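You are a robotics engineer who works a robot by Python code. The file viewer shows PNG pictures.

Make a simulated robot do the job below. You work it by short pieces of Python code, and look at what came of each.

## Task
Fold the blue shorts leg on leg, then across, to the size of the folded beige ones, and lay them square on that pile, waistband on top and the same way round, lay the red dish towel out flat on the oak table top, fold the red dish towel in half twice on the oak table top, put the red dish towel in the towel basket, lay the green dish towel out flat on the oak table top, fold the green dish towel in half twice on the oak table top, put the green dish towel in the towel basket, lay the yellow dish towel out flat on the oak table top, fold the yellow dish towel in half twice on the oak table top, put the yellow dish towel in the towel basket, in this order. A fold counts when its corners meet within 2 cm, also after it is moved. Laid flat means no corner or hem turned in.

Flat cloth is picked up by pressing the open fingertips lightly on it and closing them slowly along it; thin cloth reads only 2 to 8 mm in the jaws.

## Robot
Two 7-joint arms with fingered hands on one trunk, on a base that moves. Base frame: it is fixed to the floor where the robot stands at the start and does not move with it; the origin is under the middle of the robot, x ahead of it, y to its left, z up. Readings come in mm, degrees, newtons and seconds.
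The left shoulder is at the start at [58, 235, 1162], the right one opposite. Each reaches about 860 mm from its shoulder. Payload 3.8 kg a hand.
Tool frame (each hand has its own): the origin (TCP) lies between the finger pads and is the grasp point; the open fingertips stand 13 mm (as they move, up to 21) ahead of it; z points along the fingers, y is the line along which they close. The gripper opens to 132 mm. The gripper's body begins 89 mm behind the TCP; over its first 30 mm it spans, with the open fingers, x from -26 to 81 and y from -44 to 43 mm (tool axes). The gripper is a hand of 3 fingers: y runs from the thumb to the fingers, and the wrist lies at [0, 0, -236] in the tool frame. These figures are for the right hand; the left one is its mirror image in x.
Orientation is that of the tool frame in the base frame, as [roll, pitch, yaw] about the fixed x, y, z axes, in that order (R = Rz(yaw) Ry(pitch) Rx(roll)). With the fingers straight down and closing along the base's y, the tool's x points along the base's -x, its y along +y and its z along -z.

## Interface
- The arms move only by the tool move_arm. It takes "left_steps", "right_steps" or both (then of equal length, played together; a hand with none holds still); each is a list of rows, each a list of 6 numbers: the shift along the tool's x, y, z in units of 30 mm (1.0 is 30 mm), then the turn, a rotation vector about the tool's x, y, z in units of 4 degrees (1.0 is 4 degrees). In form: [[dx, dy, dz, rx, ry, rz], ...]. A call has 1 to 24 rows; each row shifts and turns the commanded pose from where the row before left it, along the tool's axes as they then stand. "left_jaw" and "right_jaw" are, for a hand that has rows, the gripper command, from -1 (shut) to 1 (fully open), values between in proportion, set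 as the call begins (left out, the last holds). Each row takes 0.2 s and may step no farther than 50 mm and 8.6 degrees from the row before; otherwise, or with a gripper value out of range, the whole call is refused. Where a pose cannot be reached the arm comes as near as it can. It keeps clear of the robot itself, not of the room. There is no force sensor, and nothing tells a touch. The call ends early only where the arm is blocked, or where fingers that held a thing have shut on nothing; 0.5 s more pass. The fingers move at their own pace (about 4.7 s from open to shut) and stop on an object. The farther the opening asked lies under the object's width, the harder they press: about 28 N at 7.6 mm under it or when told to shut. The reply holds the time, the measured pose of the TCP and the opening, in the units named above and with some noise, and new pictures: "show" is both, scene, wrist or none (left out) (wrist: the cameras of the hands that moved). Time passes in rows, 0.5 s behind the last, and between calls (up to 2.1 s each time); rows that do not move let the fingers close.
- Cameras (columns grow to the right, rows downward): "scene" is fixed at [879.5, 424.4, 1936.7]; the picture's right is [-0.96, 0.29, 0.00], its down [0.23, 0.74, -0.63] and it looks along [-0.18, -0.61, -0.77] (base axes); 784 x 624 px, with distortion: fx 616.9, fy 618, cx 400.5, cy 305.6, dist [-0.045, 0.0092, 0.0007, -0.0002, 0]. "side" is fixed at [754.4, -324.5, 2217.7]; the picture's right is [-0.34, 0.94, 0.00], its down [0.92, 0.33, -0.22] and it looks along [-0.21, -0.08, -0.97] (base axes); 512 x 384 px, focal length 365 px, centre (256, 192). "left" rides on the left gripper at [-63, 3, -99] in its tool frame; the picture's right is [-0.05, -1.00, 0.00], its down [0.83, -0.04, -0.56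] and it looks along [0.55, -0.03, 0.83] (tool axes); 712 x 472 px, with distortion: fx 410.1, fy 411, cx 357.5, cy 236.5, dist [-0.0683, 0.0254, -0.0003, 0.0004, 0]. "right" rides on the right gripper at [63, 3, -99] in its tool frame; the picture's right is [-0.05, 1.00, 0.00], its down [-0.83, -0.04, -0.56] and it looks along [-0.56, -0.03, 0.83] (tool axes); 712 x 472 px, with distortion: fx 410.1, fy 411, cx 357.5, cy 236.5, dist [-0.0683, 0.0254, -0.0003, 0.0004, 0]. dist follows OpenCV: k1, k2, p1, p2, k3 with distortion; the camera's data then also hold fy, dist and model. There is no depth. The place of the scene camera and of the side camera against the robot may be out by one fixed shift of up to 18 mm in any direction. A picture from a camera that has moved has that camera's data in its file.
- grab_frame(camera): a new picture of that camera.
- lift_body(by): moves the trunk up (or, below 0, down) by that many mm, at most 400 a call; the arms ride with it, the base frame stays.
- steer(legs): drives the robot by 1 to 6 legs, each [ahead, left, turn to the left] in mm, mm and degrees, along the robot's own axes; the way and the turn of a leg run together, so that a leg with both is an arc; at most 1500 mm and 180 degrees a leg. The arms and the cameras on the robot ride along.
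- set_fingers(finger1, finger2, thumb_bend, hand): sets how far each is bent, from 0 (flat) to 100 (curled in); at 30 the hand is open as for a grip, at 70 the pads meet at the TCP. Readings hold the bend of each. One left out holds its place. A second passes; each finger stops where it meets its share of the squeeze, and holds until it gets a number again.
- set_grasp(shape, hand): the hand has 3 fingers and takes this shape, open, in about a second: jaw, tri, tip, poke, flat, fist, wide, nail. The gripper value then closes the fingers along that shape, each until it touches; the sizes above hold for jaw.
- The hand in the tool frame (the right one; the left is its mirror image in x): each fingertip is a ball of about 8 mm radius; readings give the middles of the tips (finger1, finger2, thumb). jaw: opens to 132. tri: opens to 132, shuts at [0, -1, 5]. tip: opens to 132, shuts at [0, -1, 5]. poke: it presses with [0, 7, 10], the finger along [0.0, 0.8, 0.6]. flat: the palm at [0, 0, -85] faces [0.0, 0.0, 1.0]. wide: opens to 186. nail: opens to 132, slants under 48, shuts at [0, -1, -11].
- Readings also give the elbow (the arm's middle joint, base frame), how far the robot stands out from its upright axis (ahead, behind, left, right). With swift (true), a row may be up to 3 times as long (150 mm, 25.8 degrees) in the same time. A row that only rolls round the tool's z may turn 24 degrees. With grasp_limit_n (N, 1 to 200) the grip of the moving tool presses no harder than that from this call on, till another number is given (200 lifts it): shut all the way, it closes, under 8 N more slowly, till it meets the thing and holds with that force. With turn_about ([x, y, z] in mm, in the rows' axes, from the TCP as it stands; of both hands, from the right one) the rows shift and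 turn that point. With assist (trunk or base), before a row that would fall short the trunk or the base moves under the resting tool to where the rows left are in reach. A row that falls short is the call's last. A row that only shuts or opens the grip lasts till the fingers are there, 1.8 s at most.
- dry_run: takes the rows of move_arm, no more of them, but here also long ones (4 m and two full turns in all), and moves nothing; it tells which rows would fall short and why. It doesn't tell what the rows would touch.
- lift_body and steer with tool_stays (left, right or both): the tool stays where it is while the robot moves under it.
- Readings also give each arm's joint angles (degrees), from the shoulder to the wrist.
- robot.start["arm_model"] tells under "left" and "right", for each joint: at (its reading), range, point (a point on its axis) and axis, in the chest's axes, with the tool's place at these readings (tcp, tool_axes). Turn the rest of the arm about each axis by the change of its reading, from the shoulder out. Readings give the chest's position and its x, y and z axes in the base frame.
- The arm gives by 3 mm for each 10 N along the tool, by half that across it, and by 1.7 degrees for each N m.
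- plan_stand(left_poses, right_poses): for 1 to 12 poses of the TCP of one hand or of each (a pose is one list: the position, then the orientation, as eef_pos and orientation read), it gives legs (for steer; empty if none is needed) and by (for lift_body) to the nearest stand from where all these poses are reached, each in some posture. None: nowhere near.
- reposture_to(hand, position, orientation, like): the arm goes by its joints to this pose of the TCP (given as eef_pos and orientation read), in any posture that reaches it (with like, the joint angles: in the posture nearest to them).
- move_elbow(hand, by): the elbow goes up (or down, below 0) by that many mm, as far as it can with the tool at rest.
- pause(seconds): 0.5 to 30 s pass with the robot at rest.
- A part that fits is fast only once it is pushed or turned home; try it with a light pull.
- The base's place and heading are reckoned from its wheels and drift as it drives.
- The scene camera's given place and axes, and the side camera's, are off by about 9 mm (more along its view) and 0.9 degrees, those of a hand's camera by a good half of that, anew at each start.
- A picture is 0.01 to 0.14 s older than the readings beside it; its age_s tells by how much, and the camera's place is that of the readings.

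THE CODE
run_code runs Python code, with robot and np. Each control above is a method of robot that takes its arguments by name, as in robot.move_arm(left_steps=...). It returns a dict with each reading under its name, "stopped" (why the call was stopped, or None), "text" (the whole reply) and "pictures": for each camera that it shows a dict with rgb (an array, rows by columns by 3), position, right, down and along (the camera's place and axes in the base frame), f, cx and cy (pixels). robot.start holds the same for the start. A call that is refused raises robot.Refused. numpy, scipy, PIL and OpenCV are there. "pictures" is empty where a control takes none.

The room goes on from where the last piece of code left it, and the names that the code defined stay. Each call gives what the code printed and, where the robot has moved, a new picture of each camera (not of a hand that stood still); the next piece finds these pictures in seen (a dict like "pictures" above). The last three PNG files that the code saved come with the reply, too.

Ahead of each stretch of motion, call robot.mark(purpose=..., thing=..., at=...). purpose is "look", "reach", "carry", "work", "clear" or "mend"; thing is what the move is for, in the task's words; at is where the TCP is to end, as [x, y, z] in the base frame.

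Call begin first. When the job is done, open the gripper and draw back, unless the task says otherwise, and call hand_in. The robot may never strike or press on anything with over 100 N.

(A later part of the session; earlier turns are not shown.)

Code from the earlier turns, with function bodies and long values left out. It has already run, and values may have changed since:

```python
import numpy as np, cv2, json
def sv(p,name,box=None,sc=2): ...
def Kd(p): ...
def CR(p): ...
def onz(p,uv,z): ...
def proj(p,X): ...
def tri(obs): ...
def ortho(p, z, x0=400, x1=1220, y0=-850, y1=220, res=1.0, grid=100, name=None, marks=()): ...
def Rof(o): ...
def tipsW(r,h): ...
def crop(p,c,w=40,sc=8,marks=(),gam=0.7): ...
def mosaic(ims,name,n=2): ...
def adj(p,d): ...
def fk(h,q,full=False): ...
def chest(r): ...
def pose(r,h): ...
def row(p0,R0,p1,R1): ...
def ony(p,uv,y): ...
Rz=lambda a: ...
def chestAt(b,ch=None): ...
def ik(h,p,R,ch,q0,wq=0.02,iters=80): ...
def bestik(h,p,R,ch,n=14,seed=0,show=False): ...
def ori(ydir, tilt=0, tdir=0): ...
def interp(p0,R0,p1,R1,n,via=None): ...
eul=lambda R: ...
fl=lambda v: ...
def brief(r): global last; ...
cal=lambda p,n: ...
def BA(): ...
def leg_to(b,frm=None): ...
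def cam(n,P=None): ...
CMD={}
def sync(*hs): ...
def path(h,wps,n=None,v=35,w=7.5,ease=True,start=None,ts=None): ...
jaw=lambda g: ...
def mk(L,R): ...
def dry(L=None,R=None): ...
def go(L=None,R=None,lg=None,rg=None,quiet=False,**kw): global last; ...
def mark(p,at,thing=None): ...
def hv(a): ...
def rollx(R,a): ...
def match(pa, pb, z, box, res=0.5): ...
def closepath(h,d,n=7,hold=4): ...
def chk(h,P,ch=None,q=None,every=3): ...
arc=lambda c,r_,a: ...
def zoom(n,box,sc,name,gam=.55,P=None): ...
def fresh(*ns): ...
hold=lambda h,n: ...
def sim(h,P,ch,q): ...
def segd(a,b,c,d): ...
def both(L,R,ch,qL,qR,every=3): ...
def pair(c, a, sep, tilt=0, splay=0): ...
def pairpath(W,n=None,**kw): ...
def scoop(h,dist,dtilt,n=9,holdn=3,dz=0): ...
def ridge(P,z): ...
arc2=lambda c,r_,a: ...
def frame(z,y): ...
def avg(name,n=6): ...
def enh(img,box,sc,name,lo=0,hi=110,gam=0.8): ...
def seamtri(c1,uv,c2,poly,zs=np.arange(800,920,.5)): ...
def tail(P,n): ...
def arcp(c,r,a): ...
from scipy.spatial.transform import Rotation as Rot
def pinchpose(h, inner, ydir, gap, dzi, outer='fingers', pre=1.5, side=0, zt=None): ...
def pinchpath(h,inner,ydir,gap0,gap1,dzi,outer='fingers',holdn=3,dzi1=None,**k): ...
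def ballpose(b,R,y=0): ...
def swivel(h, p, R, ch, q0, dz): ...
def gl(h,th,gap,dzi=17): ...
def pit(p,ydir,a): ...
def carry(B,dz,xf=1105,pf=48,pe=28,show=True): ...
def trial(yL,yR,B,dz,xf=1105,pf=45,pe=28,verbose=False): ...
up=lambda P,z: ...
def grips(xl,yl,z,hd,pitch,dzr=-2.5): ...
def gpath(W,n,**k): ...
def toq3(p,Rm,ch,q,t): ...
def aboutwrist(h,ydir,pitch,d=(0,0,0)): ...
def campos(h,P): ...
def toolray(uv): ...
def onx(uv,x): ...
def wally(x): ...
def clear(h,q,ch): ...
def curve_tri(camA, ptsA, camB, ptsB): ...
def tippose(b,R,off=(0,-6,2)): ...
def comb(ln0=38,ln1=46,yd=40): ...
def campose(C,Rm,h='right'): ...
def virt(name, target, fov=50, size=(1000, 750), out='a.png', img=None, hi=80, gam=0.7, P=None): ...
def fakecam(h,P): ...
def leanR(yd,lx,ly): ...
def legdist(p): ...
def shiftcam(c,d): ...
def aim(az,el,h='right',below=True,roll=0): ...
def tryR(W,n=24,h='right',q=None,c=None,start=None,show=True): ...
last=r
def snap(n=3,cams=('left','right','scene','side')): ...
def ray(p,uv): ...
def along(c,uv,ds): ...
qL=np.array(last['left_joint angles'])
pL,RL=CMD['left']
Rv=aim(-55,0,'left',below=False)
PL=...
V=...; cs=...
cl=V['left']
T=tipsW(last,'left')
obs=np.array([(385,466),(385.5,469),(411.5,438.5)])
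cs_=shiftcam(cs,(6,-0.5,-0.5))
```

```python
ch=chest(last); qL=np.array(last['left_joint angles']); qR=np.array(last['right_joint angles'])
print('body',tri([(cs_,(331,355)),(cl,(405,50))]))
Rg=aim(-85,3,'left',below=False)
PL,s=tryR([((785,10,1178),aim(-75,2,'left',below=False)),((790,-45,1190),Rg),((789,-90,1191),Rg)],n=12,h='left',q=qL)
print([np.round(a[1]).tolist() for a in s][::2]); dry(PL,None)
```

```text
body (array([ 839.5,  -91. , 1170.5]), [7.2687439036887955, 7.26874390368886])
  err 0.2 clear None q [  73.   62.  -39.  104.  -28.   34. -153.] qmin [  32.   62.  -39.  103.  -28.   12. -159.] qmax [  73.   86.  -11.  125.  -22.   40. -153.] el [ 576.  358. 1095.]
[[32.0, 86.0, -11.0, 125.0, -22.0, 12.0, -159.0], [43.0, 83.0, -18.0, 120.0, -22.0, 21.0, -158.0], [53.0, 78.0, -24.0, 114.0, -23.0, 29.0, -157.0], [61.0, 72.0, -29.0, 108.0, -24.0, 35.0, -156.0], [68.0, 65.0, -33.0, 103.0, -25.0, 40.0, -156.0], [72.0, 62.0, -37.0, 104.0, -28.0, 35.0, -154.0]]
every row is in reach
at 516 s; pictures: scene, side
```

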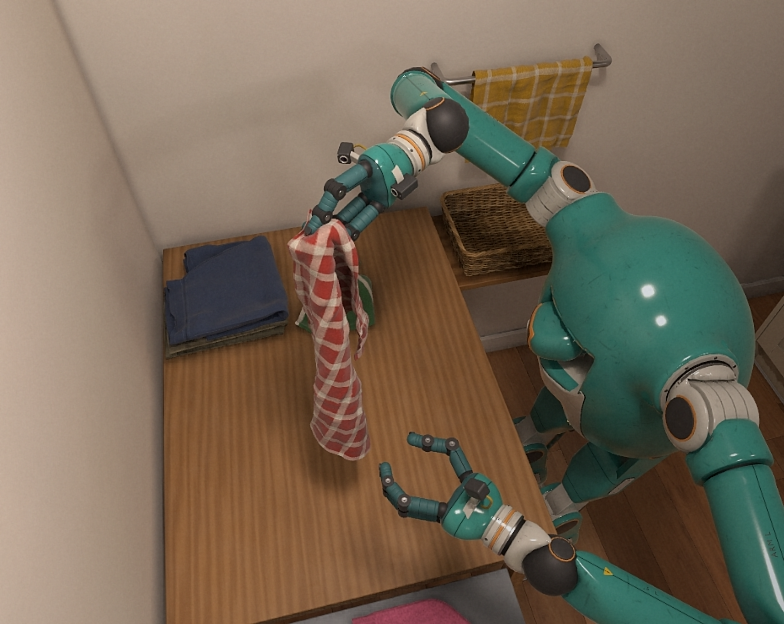

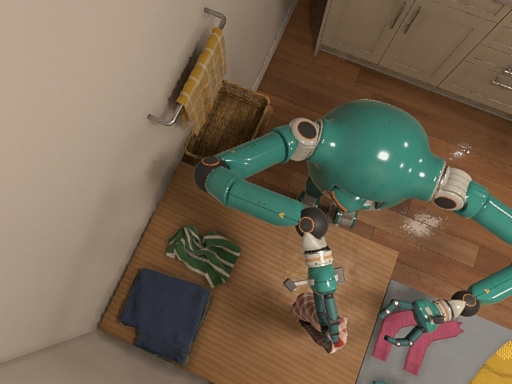

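```python
PL,s=tryR([((778,25,1172),aim(-74,2,'left',below=False)),((780,-22,1190),Rg)],n=6,h='left',q=qL)
mark('reach',(790,-90,1191))
r=go(PL,None,lg=30)
V=snap(2,('left','scene')); cl1=cl; cl=V['left']; cs=V['scene']
enh(cl['rgb'],(200,40,520,300),3.4,'a.png',0,170,0.8)
enh(cs['rgb'],(300,290,420,430),7,'b.png',0,200,0.85)
```

```text
err 0.2 clear None q [  64.   68.  -29.  104.  -24.   42. -156.] qmin [  32.   68.  -29.  104.  -24.   14. -159.] qmax [  64.   86.  -11.  124.  -22.   42. -156.] el [ 537.  392. 1090.]
t 517.8 stopped None base [284.9, -95.7, -0.1] chest [298.7, -97.4, 1147.8] trunk [-443.0, 39.0]
  left [780.0, -22.0, 1188.7] [-1.9, 87.1, -86.6] gap 30.0 q [  61.   64.  -24.  104.  -32.   44. -150.] el [ 539.  385. 1069.]
  right [829.6, -128.5, 1399.3] [-97.9, 0.0, -60.0] gap 0.0 q [ 124.   67.  -56.  111.   60.  -59. -120.] el [ 569. -512. 1309.]
  err left [ 0.   0.  -1.3] [0.1 0.1 0.3] gap 30.0 tipz [1201.4 1176.8 1188.9]
at 518 s; pictures: scene, left, side, a.png, b.png
```

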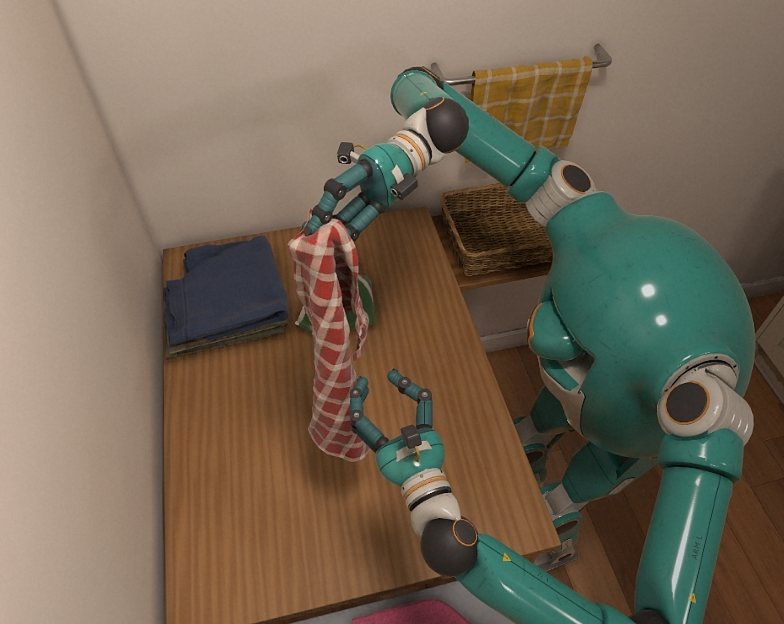

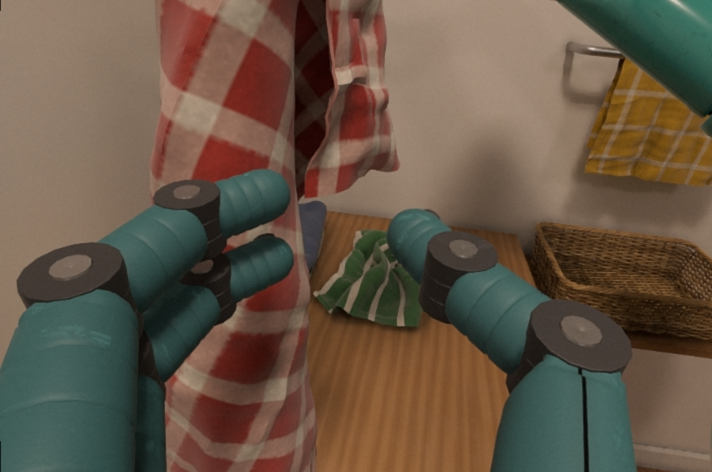

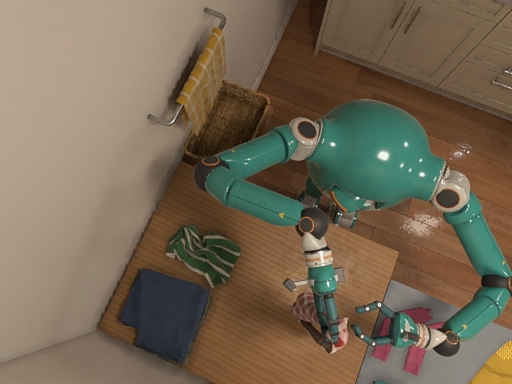

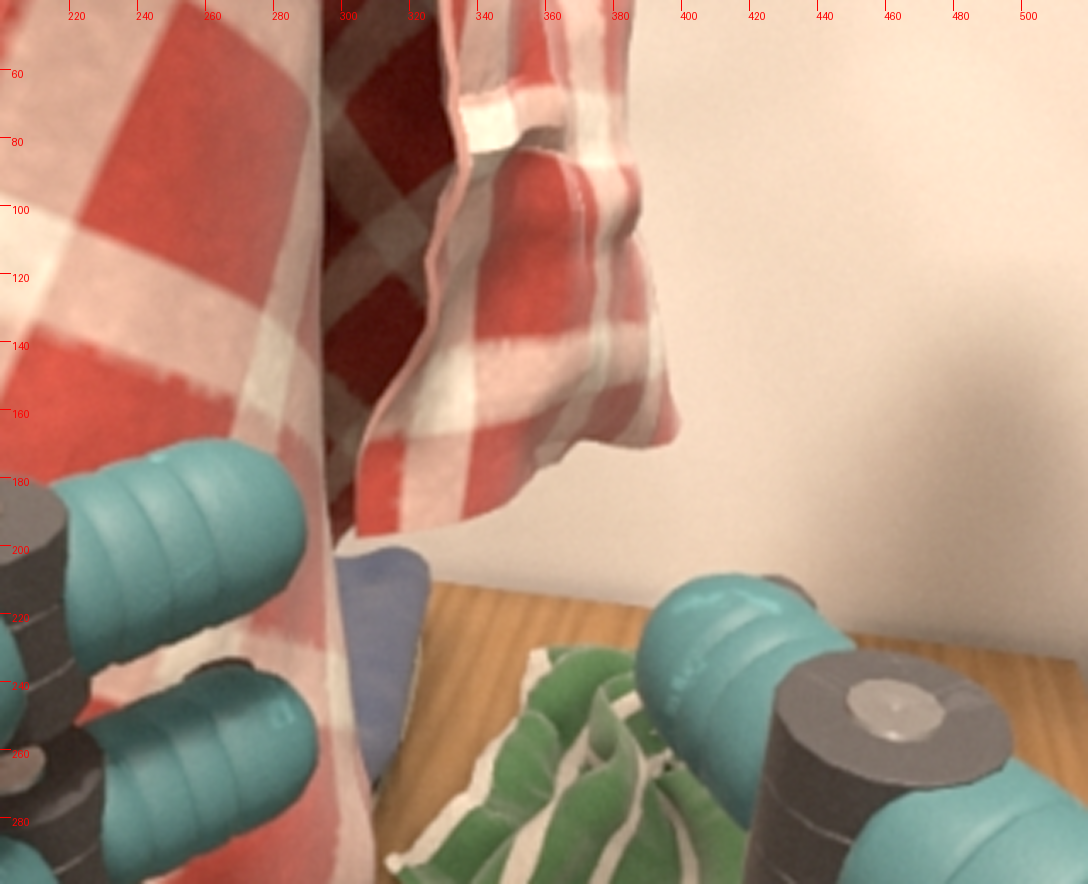

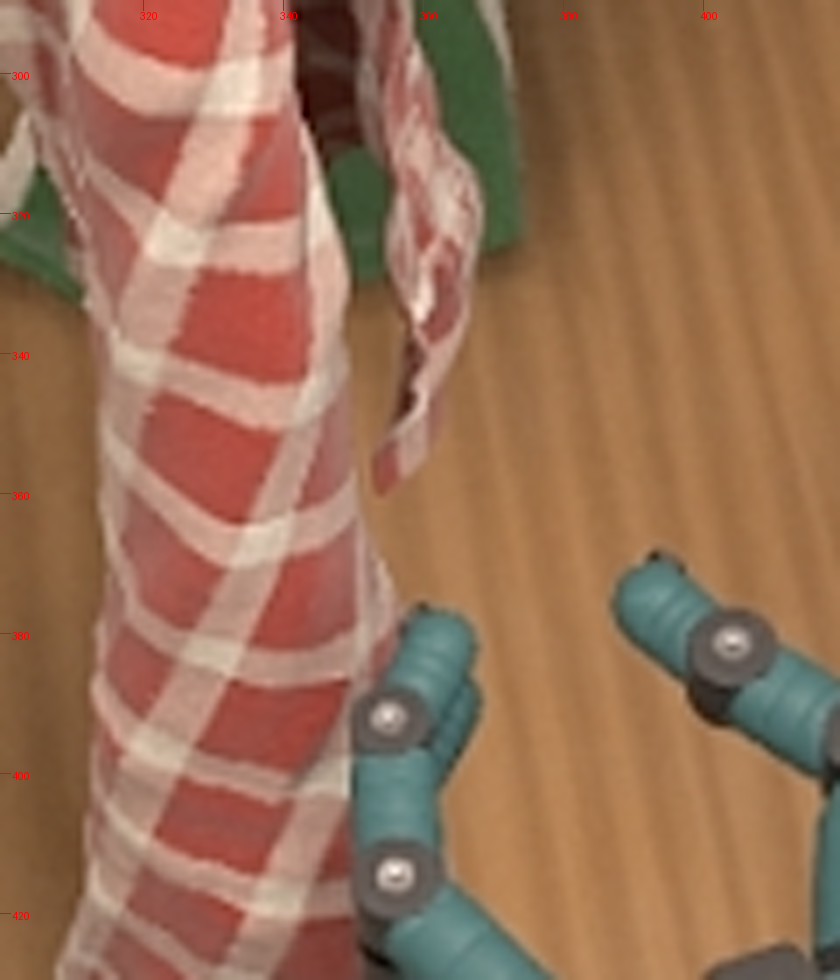

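```python
pL,RL=pose(last,'left')
for nm,u1,u2 in (('D',(471,53),(305,197)),('w1',(490,54.5),(327,195)),('up1',(478,28),(308,167)),('sq',(498,19),(328,155)),('w2',(527,54),(362,174)),('pleat',(573,68),(398,167))):
    X,e=tri([(cl1,u1),(cl,u2)]); print(nm,X,RL.T@(X-pL),np.round(e,1))
X,e=tri([(cs_,(354,360.5)),(cl,(305,197))]); print(X,RL.T@(X-pL),e)
for ul in ((294,120),(294,170),(299,220)):
    print([np.round(RL.T@(p-pL)).tolist() for p in along(cl,ul,(140,160,180,200))])
```

```text
D [ 801.9  -84.2 1172.4] [19.4 16.1 63.1] [0. 0.]
w1 [ 792.4  -87.9 1172.7] [19.3  6.3 65.8] [0.1 0.1]
up1 [ 801.6  -87.9 1185.1] [ 6.9 15.4 67.4] [0.4 0.4]
sq [ 793.   -91.5 1190.3] [ 1.9  6.5 70.4] [0.1 0.1]
w2 [ 779.  -115.9 1172.6] [20.8 -9.6 92.4] [0.5 0.5]
pleat [ 758.7 -158.  1162.8] [ 32.7 -33.7 132. ] [0.4 0.4]
[ 802.   -75.2 1175.8] [15.6 17.1 54.3] [2.079205347867459, 2.0792053478674872]
[[-26.0, 16.0, 32.0], [-19.0, 18.0, 51.0], [-13.0, 21.0, 70.0], [-7.0, 24.0, 89.0]]
[[-11.0, 16.0, 26.0], [-2.0, 18.0, 44.0], [6.0, 21.0, 62.0], [14.0, 23.0, 80.0]]
[[4.0, 13.0, 18.0], [15.0, 15.0, 35.0], [25.0, 18.0, 52.0], [35.0, 20.0, 69.0]]
at 518 s; pictures: none, as the robot has not moved
```

```python
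pc,Rc=CMD['left']
PL=path('left',[(pc+Rc@np.array([-1,-4,28.]),Rc),(pc+Rc@np.array([-1,7,48.]),Rc)],n=4)
r=go(PL,None)
V=snap(3,('left','scene')); V=snap(2,('left','scene')); cl1=cl; cl=V['left']; cs=V['scene']
enh(cl['rgb'],(200,60,520,320),3.4,'a.png',0,170,0.8)
enh(cs['rgb'],(290,290,410,430),7,'b.png',0,200,0.85)
```

```text
t 519.2 stopped None base [284.9, -95.7, -0.1] chest [298.7, -97.4, 1147.9] trunk [-443.0, 39.0]
  left [792.1, -69.2, 1192.8] [-2.8, 86.9, -87.6] gap 30.0 q [  68.   60.  -31.  103.  -35.   39. -148.] el [ 568.  359. 1075.]
  right [829.8, -128.7, 1399.1] [-97.9, 0.0, -60.0] gap 0.0 q [ 124.   68.  -56.  112.   60.  -59. -120.] el [ 569. -513. 1309.]
  err left [ 1.  -0.1 -0.7] [-0.1  0.1  0.2] gap 30.0 tipz [1205.5 1180.9 1193. ]
at 521 s; pictures: scene, left, side, a.png, b.png
```

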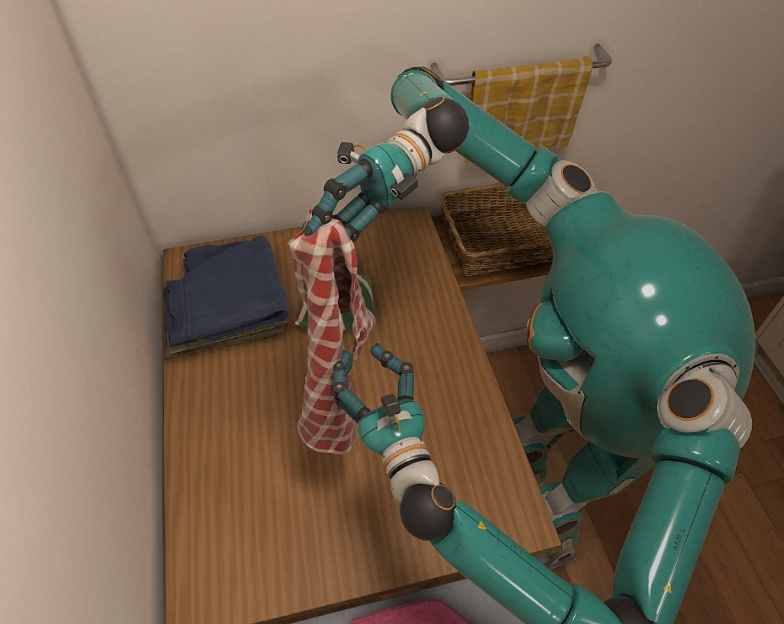

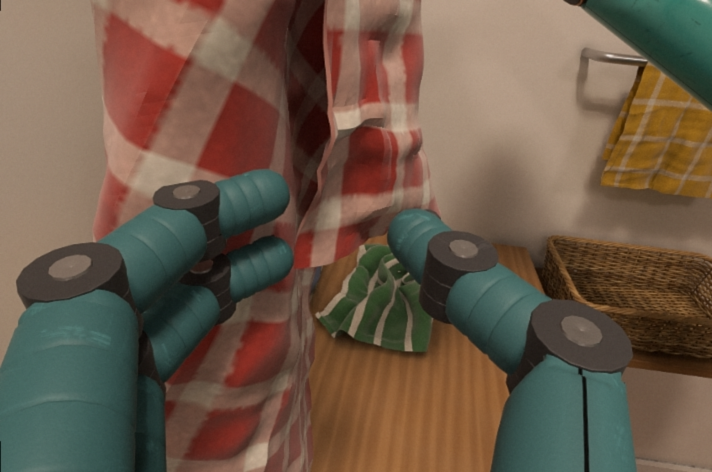

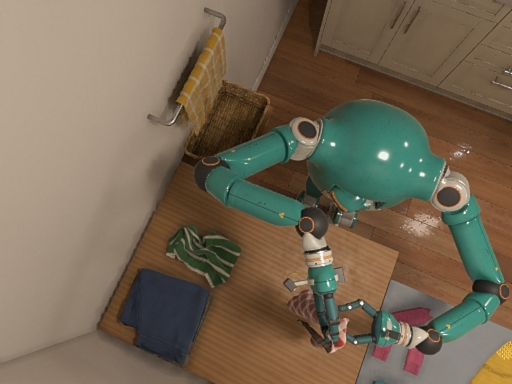

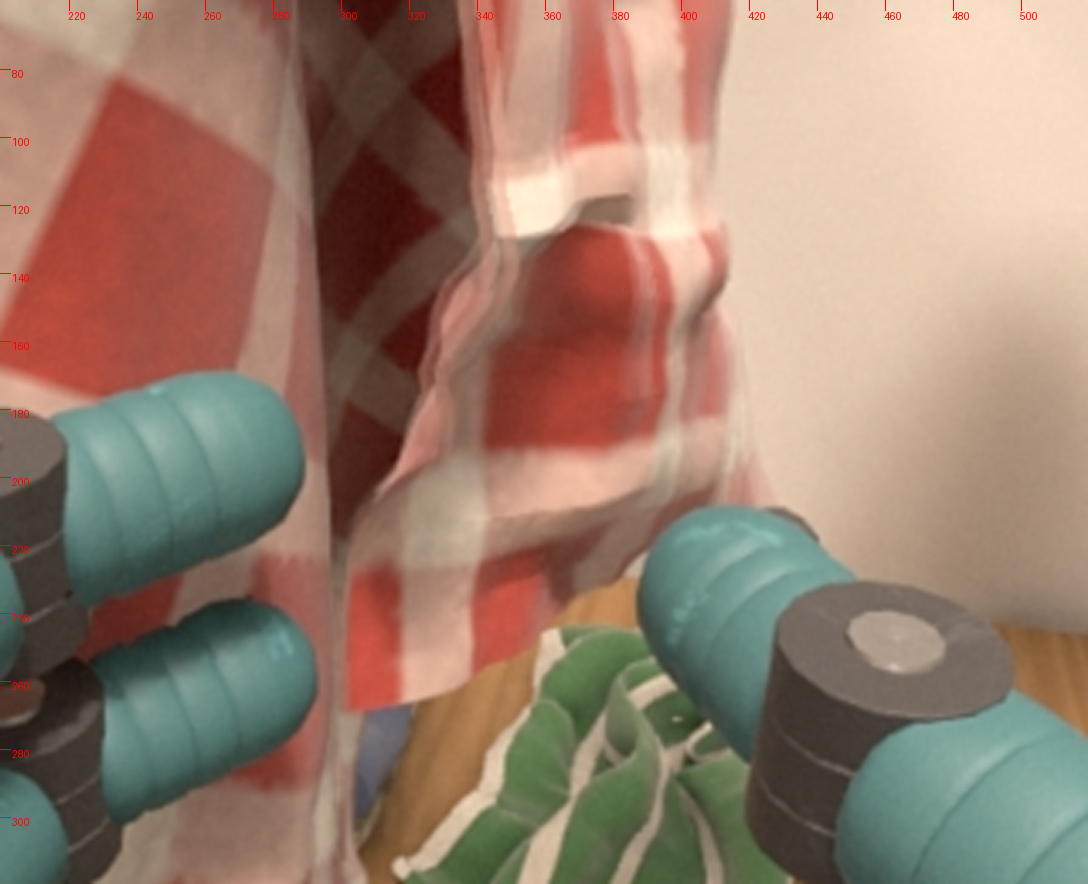

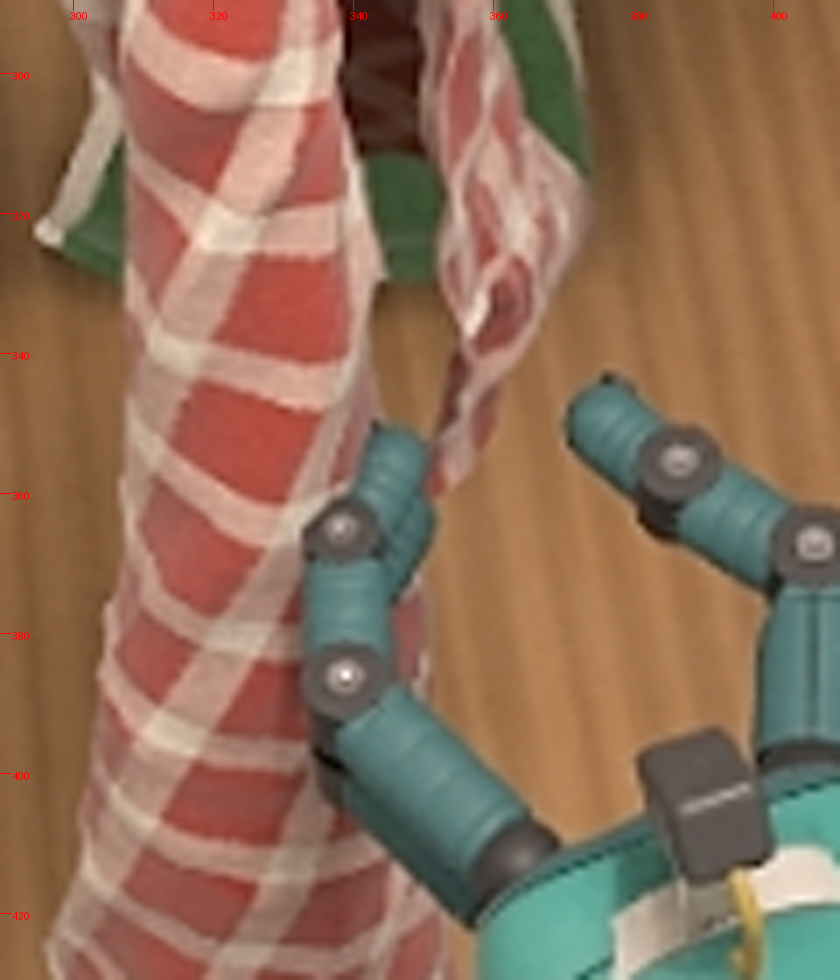

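```python
pc,Rc=CMD['left']
PL=hold('left',1)+path('left',[(pc+Rc@np.array([0,2,26.]),Rc)],n=3)
r=go(PL,None,lg=38)
V=snap(3,('left','scene')); V=snap(1,('left','scene')); cl1=cl; cl=V['left']; cs=V['scene']
enh(cl['rgb'],(200,100,520,360),3.4,'a.png',0,170,0.8)
enh(cs['rgb'],(290,280,410,420),7,'b.png',0,200,0.85)
```

```text
t 523.0 stopped None base [284.9, -95.7, -0.1] chest [298.8, -97.4, 1147.9] trunk [-443.0, 39.0]
  left [796.0, -95.0, 1193.9] [-2.5, 87.0, -87.3] gap 38.2 q [  71.   57.  -34.  102.  -37.   36. -146.] el [ 583.  344. 1077.]
  right [829.8, -128.8, 1399.2] [-97.9, 0.0, -60.0] gap 0.0 q [ 124.   68.  -56.  112.   60.  -59. -120.] el [ 569. -513. 1309.]
  err left [ 0.6 -0.2 -1. ] [-0.   0.1  0.2] gap 38.2 tipz [1206.  1182.2 1194.3]
at 524 s; pictures: scene, left, side, a.png, b.png
```

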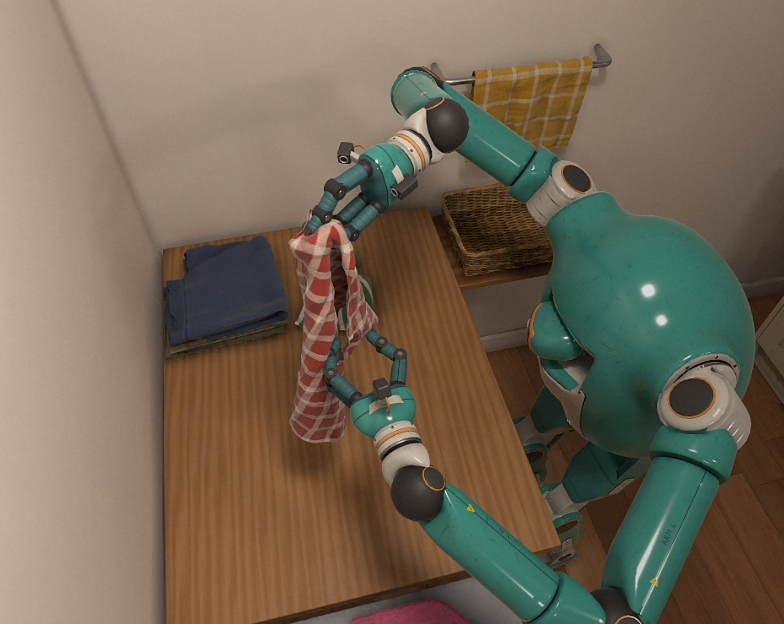

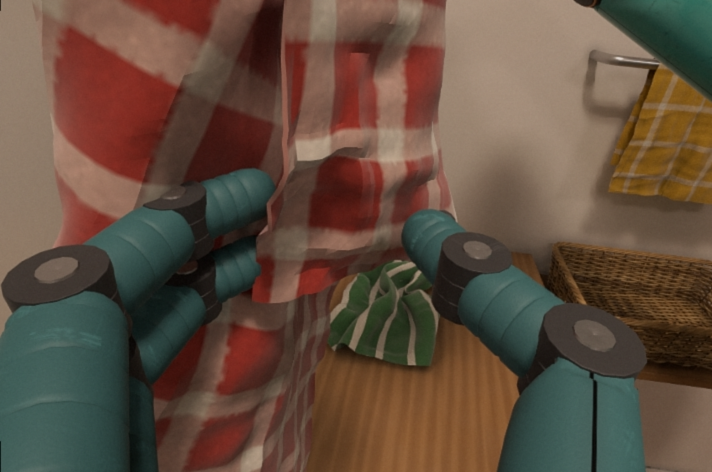

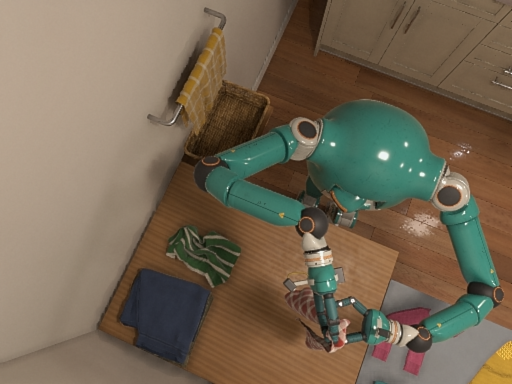

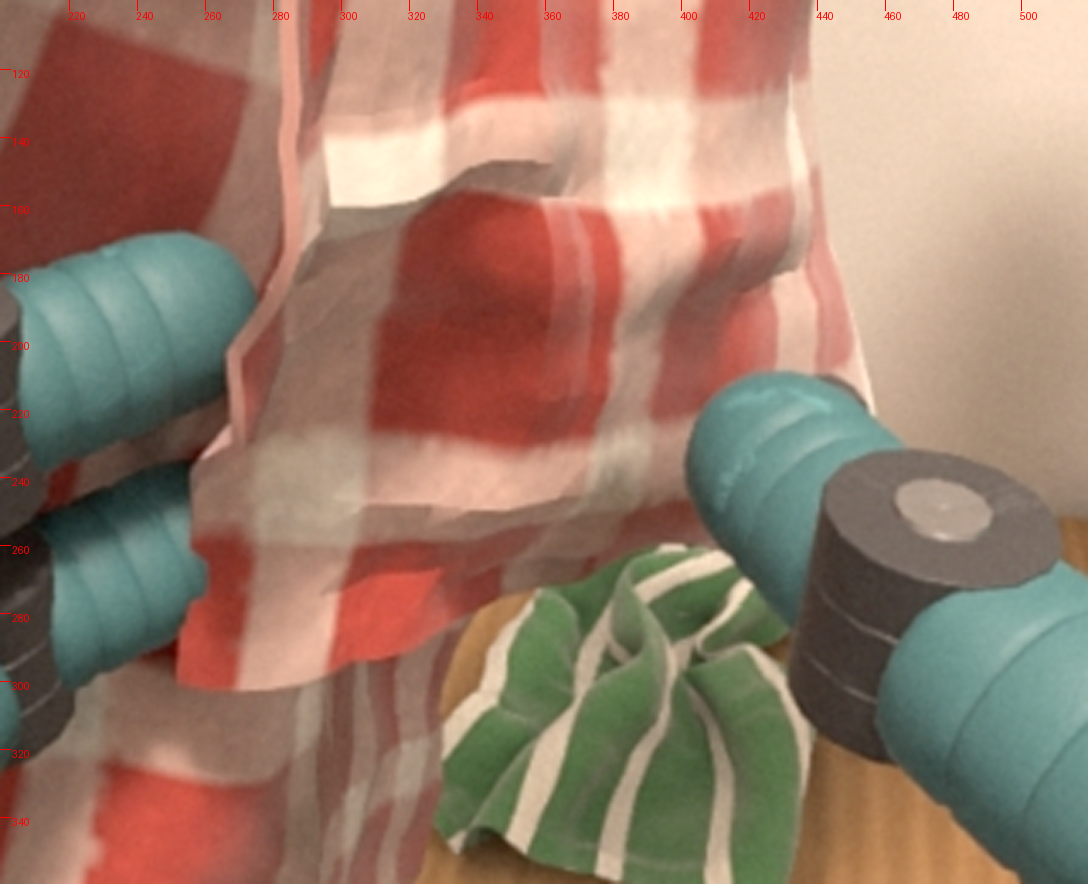

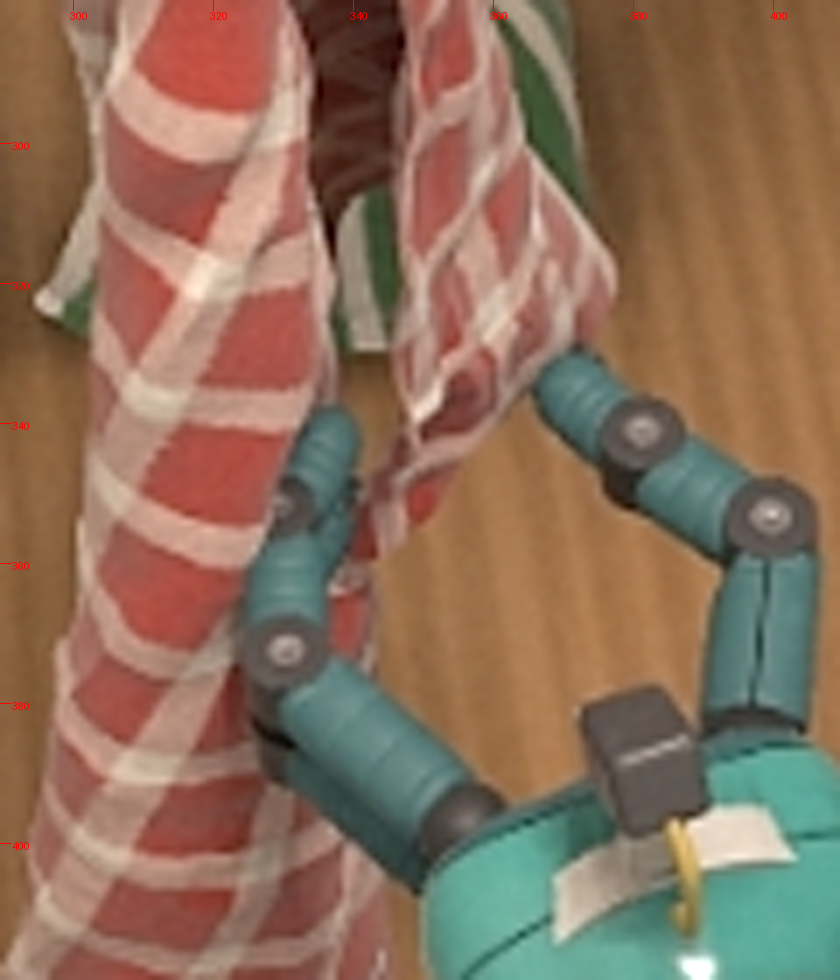

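```python
pc,Rc=CMD['left']
PL=[(pc+Rc@np.array([0,y,z]),Rc) for y,z in ((3,6),(6,10),(8,11),(10,11),(12,11),(13,11),(13,11),(13,11))]
r=go(PL,None,lg=0); print(r['left_fingertips'])
V=snap(1,('left','scene')); cl=V['left']; cs=V['scene']
enh(cl['rgb'],(200,100,520,360),3.4,'a.png',0,170,0.8)
enh(cs['rgb'],(290,280,410,420),7,'b.png',0,200,0.85)
```

```text
t 526.4 stopped None base [284.9, -95.7, -0.1] chest [298.8, -97.4, 1147.9] trunk [-443.0, 39.0]
  left [809.8, -104.5, 1194.3] [-3.2, 86.9, -88.0] gap 0.0 q [  73.   55.  -35.   99.  -38.   37. -147.] el [ 593.  331. 1077.]
  right [829.9, -128.8, 1399.1] [-97.9, 0.0, -60.0] gap 0.0 q [ 124.   68.  -56.  112.   60.  -59. -120.] el [ 569. -513. 1309.]
  err left [ 0.5  0.1 -1.1] [-0.1  0.2  0.2] gap 0.0 tipz [1206.4 1182.3 1194.8]
[[-11.8, 8.2, 6.8], [12.3, 10.1, 5.5], [-0.2, -5.0, 5.7]]
at 527 s; pictures: scene, left, side, a.png, b.png
```

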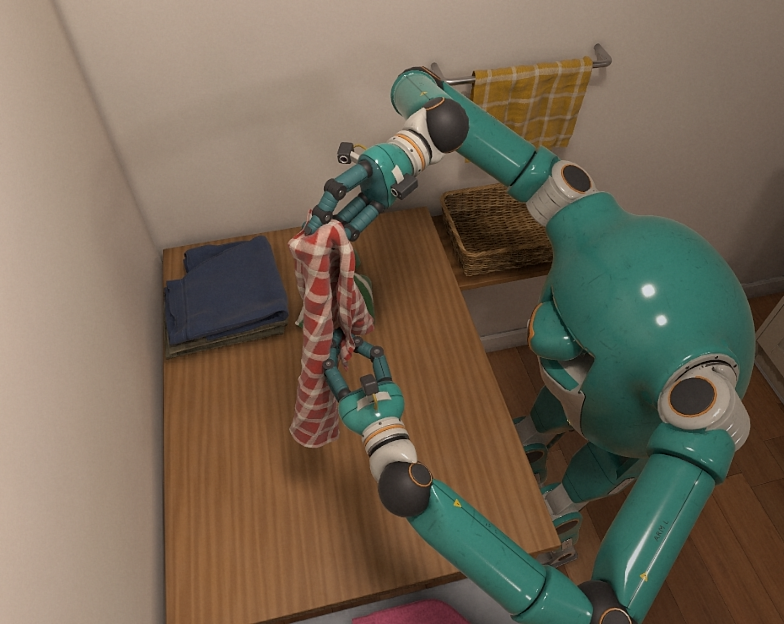

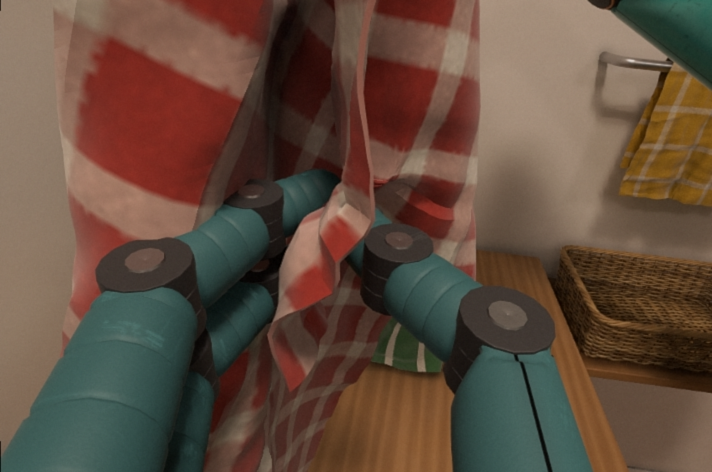

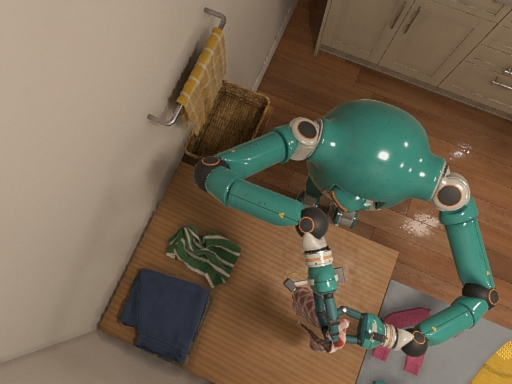

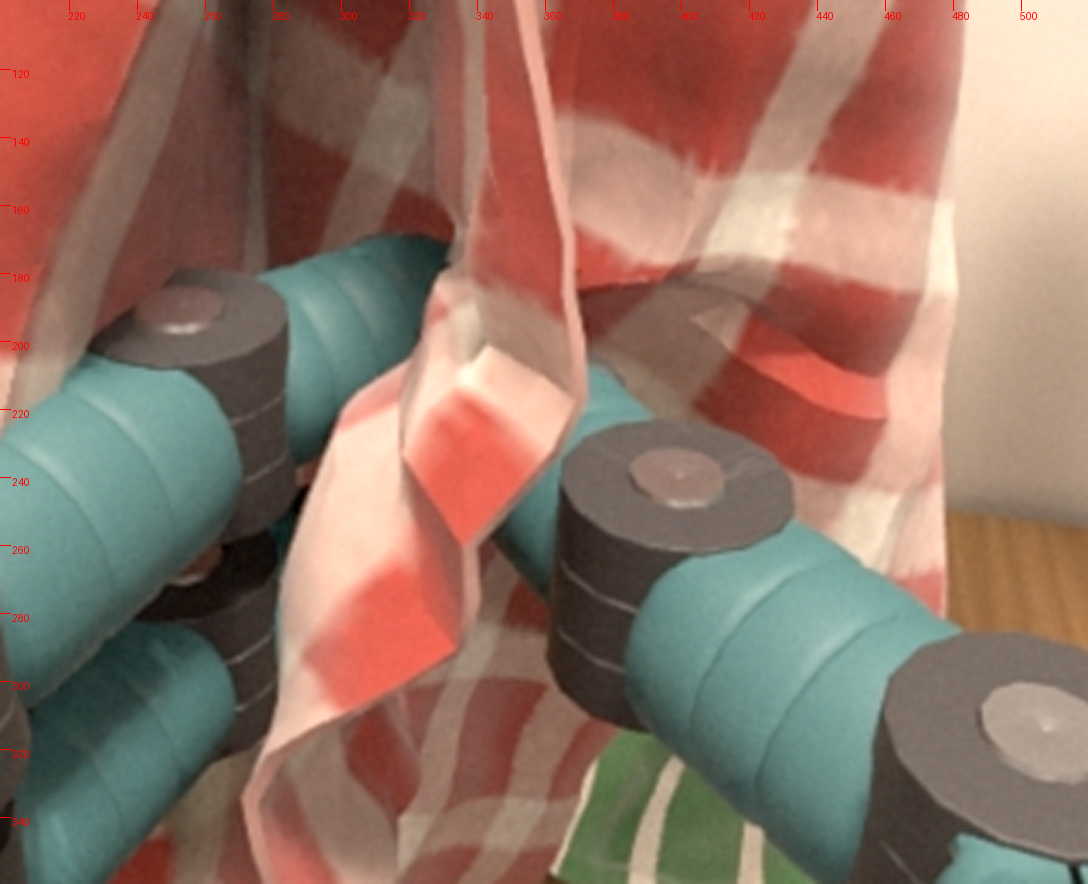

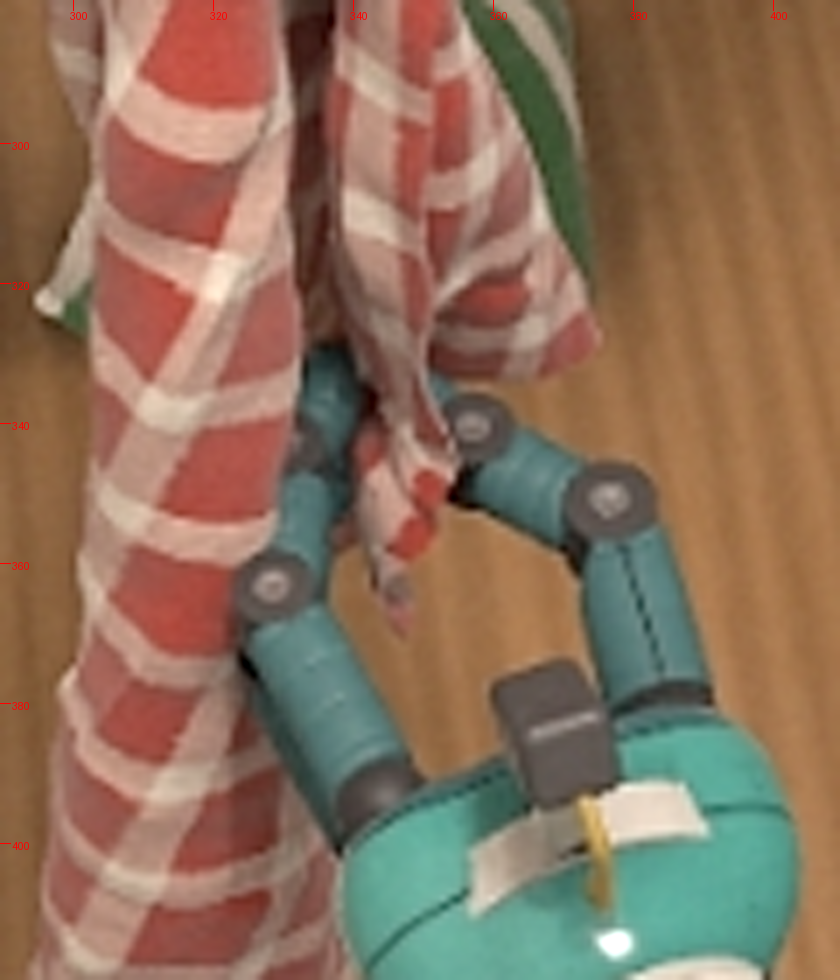

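```python
ch=chest(last); qL=np.array(last['left_joint angles']); qR=np.array(last['right_joint angles'])
def Rr_(az,el): return aim(az,el,'right',roll=-90)          # right hand, fingers below, camera outside
def Rl0(az,el): return aim(az,el,'left',below=False,roll=-90) # left hand, thumb below, camera inside
print(np.round(Rl0(-20,-25),2),np.round(Rr_(20,-25),2))
As=[np.array(a,float) for a in ((870,-160,1375),(920,-190,1340),(970,-212,1305))]
Ds=[(-20,105,-170),(-10,175,-95),(0,203,0)]
PR,s=tryR(list(zip(As,[Rr_(27,-14),Rr_(24,-20),Rr_(20,-25)])),n=16)
PL,s=tryR([(a+d,R) for a,d,R in zip(As,Ds,(aim(-68,-5,'left',below=False,roll=-30),aim(-45,-15,'left',below=False,roll=-60),Rl0(-20,-25)))],n=16,h='left',q=qL)
print([round(np.linalg.norm(l[0]-r_[0])) for l,r_ in zip(PL,PR)])
print([np.round(a[1]).tolist() for a in s][::2])
both(PL,PR,ch,qL,qR,3); ok=dry(PL,PR)
```

```text
[[-0.3 -0.4  0.8]
 [-0.9  0.1 -0.3]
 [-0.  -0.9 -0.4]] [[ 0.3 -0.4  0.8]
 [-0.9 -0.1  0.3]
 [-0.  -0.9 -0.4]]
  err 0.1 clear [200 218 466] q [ 119.   63.  -64.   87.   71.  -59. -140.] qmin [ 119.   63.  -64.   87.   62.  -59. -140.] qmax [ 124.   68.  -56.  111.   71.  -59. -121.] el [ 594. -496. 1284.]
  err 2.2 clear None q [ 166.   50. -143.   86.  115.  -16. -139.] qmin [  73.   50. -146.   86.  -41.  -16. -143.] qmax [167.  80. -36. 107. 115.  35. -38.] el [ 507.  204. 1442.]
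[206, 204, 202, 201, 201, 201, 200, 200, 200, 199, 197, 197, 197, 199, 201, 203]
[[73.0, 57.0, -36.0, 100.0, -38.0, 35.0, -143.0], [78.0, 66.0, -43.0, 104.0, -37.0, 26.0, -125.0], [88.0, 74.0, -55.0, 105.0, -37.0, 20.0, -105.0], [106.0, 79.0, -76.0, 107.0, -40.0, 10.0, -82.0], [136.0, 78.0, -109.0, 106.0, -39.0, 4.0, -59.0], [156.0, 68.0, -134.0, 102.0, -29.0, -1.0, -44.0], [166.0, 56.0, -146.0, 97.0, 0.0, -2.0, -46.0], [167.0, 51.0, -144.0, 89.0, 110.0, -13.0, -138.0]]
0 L 0 [ 814.  -98. 1196.] [  73.   57.  -36.  100.  -38.   35. -143.] R 0 [ 834. -134. 1397.] [ 124.   68.  -56.  111.   62.  -59. -121.] elR [ 568. -514. 1309.] d 335
3 L 0 [ 842.  -63. 1202.] [  82.   70.  -48.  105.  -37.   23. -115.] R 0 [ 861. -154. 1381.] [ 123.   68.  -58.  107.   65.  -59. -126.] elR [ 569. -516. 1305.] d 355
6 L 0 [ 875.  -34. 1218.] [106.  79. -76. 107. -40.  10. -82.] R 0 [ 889. -172. 1362.] [ 122.   68.  -59.  102.   68.  -59. -130.] elR [ 572. -516. 1299.] d 370
9 L 0 [ 911.  -15. 1246.] [ 148.   74. -123.  104.  -35.    2.  -51.] R 0 [ 917. -188. 1342.] [ 120.   67.  -61.   97.   70.  -59. -135.] elR [ 578. -513. 1294.] d 374
12 L 2 [ 944.  -10. 1276.] [ 166.   56. -146.   97.    0.   -2.  -46.] R 0 [ 945. -202. 1322.] [ 120.   65.  -63.   92.   71.  -59. -138.] elR [ 586. -506. 1288.] d 356
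15 L 0 [ 970.   -9. 1305.] [ 166.   50. -143.   86.  115.  -16. -139.] R 0 [ 970. -212. 1305.] [ 119.   63.  -64.   87.   71.  -59. -140.] elR [ 594. -496. 1284.] d 332
every row is in reach
at 529 s; pictures: scene, side
```

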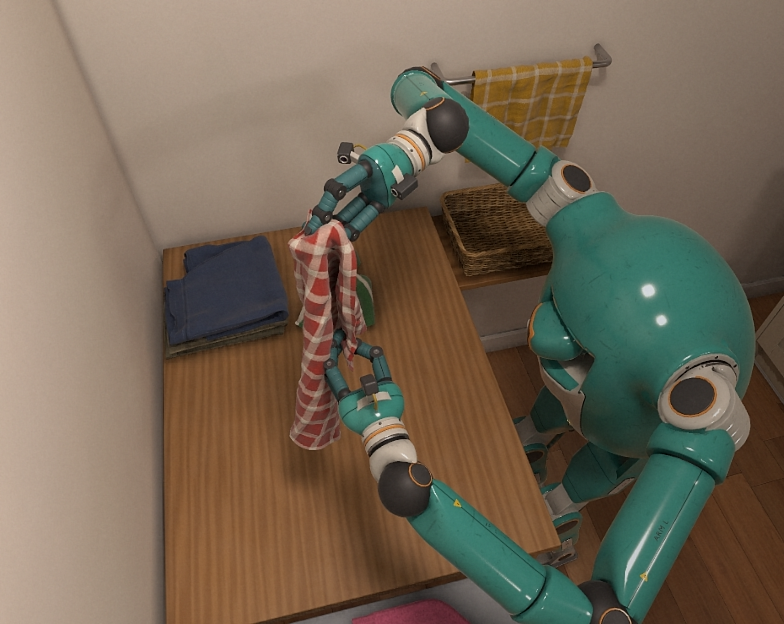

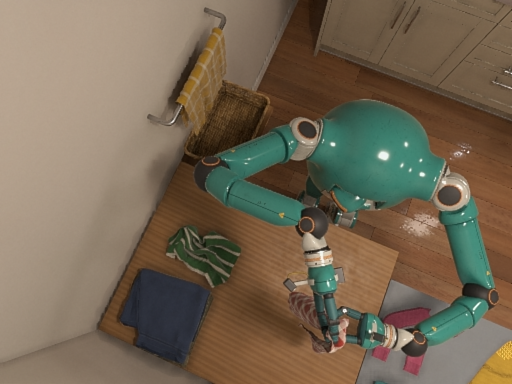

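```python
def Rl0(az,el): return aim(az,el,'left',below=False,roll=90)
print(np.round(Rl0(-20,-25),2))
for rr,ee in (((15,50),(-20,-28)),((25,60),(-15,-25)),((10,45),(-25,-35))):
    PL,s=tryR([(a+d,R) for a,d,R in zip(As,Ds,(aim(-62,ee[0],'left',below=False,roll=rr[0]),aim(-40,ee[1],'left',below=False,roll=rr[1]),Rl0(-20,-30)))],n=18,h='left',q=qL)
    print([np.round(a[1][4:]).tolist() for a in s][::2])
```

```text
[[ 0.3  0.4  0.8]
 [ 0.9 -0.1 -0.3]
 [-0.   0.9 -0.4]]
  err 0.2 clear None q [ 128.   59.  -75.   81. -101.   59. -141.] qmin [  74.   57.  -75.   81. -101.   31. -145.] qmax [ 128.   75.  -36.  106.  -40.   59. -114.] el [ 595.  273. 1317.]
[[-40.0, 36.0, -145.0], [-47.0, 32.0, -135.0], [-59.0, 31.0, -123.0], [-70.0, 33.0, -114.0], [-78.0, 39.0, -115.0], [-86.0, 44.0, -117.0], [-92.0, 49.0, -122.0], [-96.0, 54.0, -130.0], [-100.0, 58.0, -139.0]]
  err 0.2 clear None q [ 126.   59.  -72.   81. -102.   60. -141.] qmin [  74.   57.  -72.   81. -102.   27. -146.] qmax [ 126.   75.  -36.  108.  -40.   60. -124.] el [ 599.  273. 1311.]
[[-40.0, 37.0, -146.0], [-47.0, 33.0, -142.0], [-57.0, 29.0, -135.0], [-70.0, 27.0, -125.0], [-78.0, 32.0, -124.0], [-86.0, 38.0, -124.0], [-94.0, 44.0, -125.0], [-98.0, 52.0, -131.0], [-101.0, 59.0, -139.0]]
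  err 0.2 clear None q [ 128.   60.  -76.   81. -100.   58. -141.] qmin [  75.   57.  -76.   81. -100.   33. -144.] qmax [ 128.   73.  -36.  104.  -40.   59. -109.] el [ 594.  273. 1319.]
[[-40.0, 36.0, -144.0], [-48.0, 33.0, -132.0], [-58.0, 34.0, -117.0], [-69.0, 40.0, -109.0], [-75.0, 47.0, -112.0], [-82.0, 53.0, -116.0], [-88.0, 56.0, -123.0], [-93.0, 58.0, -131.0], [-99.0, 59.0, -139.0]]
at 529 s; pictures: none, as the robot has not moved
```

```python
PL,s=tryR([(a+d,R) for a,d,R in zip(As,Ds,(aim(-62,-20,'left',below=False,roll=15),aim(-40,-28,'left',below=False,roll=50),Rl0(-20,-30)))],n=18,h='left',q=qL)
PR,s=tryR(list(zip(As,[Rr_(27,-15),Rr_(24,-23),Rr_(20,-30)])),n=18)
print([round(np.linalg.norm(l[0]-r_[0])) for l,r_ in zip(PL,PR)])
if dry(PL,PR):
    mark('work',(970,-110,1305))
    r=go(PL,PR); print(r['right_fingertips'],r['left_fingertips'])
    V=snap(2); V=snap(2); cs=V['scene']
    enh(cs['rgb'],(150,200,400,520),3.3,'a.png',5,200,0.8)
```

```text
err 0.2 clear None q [ 128.   59.  -75.   81. -101.   59. -141.] qmin [  74.   57.  -75.   81. -101.   31. -145.] qmax [ 128.   75.  -36.  106.  -40.   59. -114.] el [ 595.  273. 1317.]
  err 0.1 clear [202 219 469] q [ 121.   61.  -64.   82.   76.  -63. -145.] qmin [ 121.   61.  -64.   82.   62.  -63. -145.] qmax [ 124.   68.  -56.  111.   76.  -59. -121.] el [ 599. -483. 1293.]
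[206, 204, 202, 201, 200, 200, 200, 200, 200, 200, 200, 199, 198, 198, 198, 199, 202, 203]
every row is in reach
t 533.3 stopped None base [284.9, -95.7, -0.1] chest [299.0, -97.5, 1147.3] trunk [-443.0, 39.0]
  left [970.3, -7.9, 1303.9] [120.3, 0.2, 70.1] gap 0.0 q [ 129.   60.  -76.   81. -100.   59. -141.] el [ 594.  273. 1319.]
  right [969.6, -211.2, 1304.8] [-119.6, 0.0, -69.9] gap 0.0 q [ 121.   61.  -65.   82.   76.  -63. -144.] el [ 598. -484. 1292.]
  err left [ 0.3  1.1 -1.1] [-0.1  0.4  0.1] gap 0.0 tipz [1303.6 1304.4 1301.6]
  err right [-0.4  0.8 -0.2] [ 0.1 -0.4  0.1] gap 0.0 tipz [1300.9 1295.7 1306.1]
[[12.2, 2.4, 3.7], [-12.1, 6.7, 6.7], [0.0, -4.4, 5.2]] [[-11.8, 2.9, 5.6], [11.8, 3.5, 5.0], [0.4, -0.9, 3.1]]
at 536 s; pictures: scene, right, left, side, a.png
```

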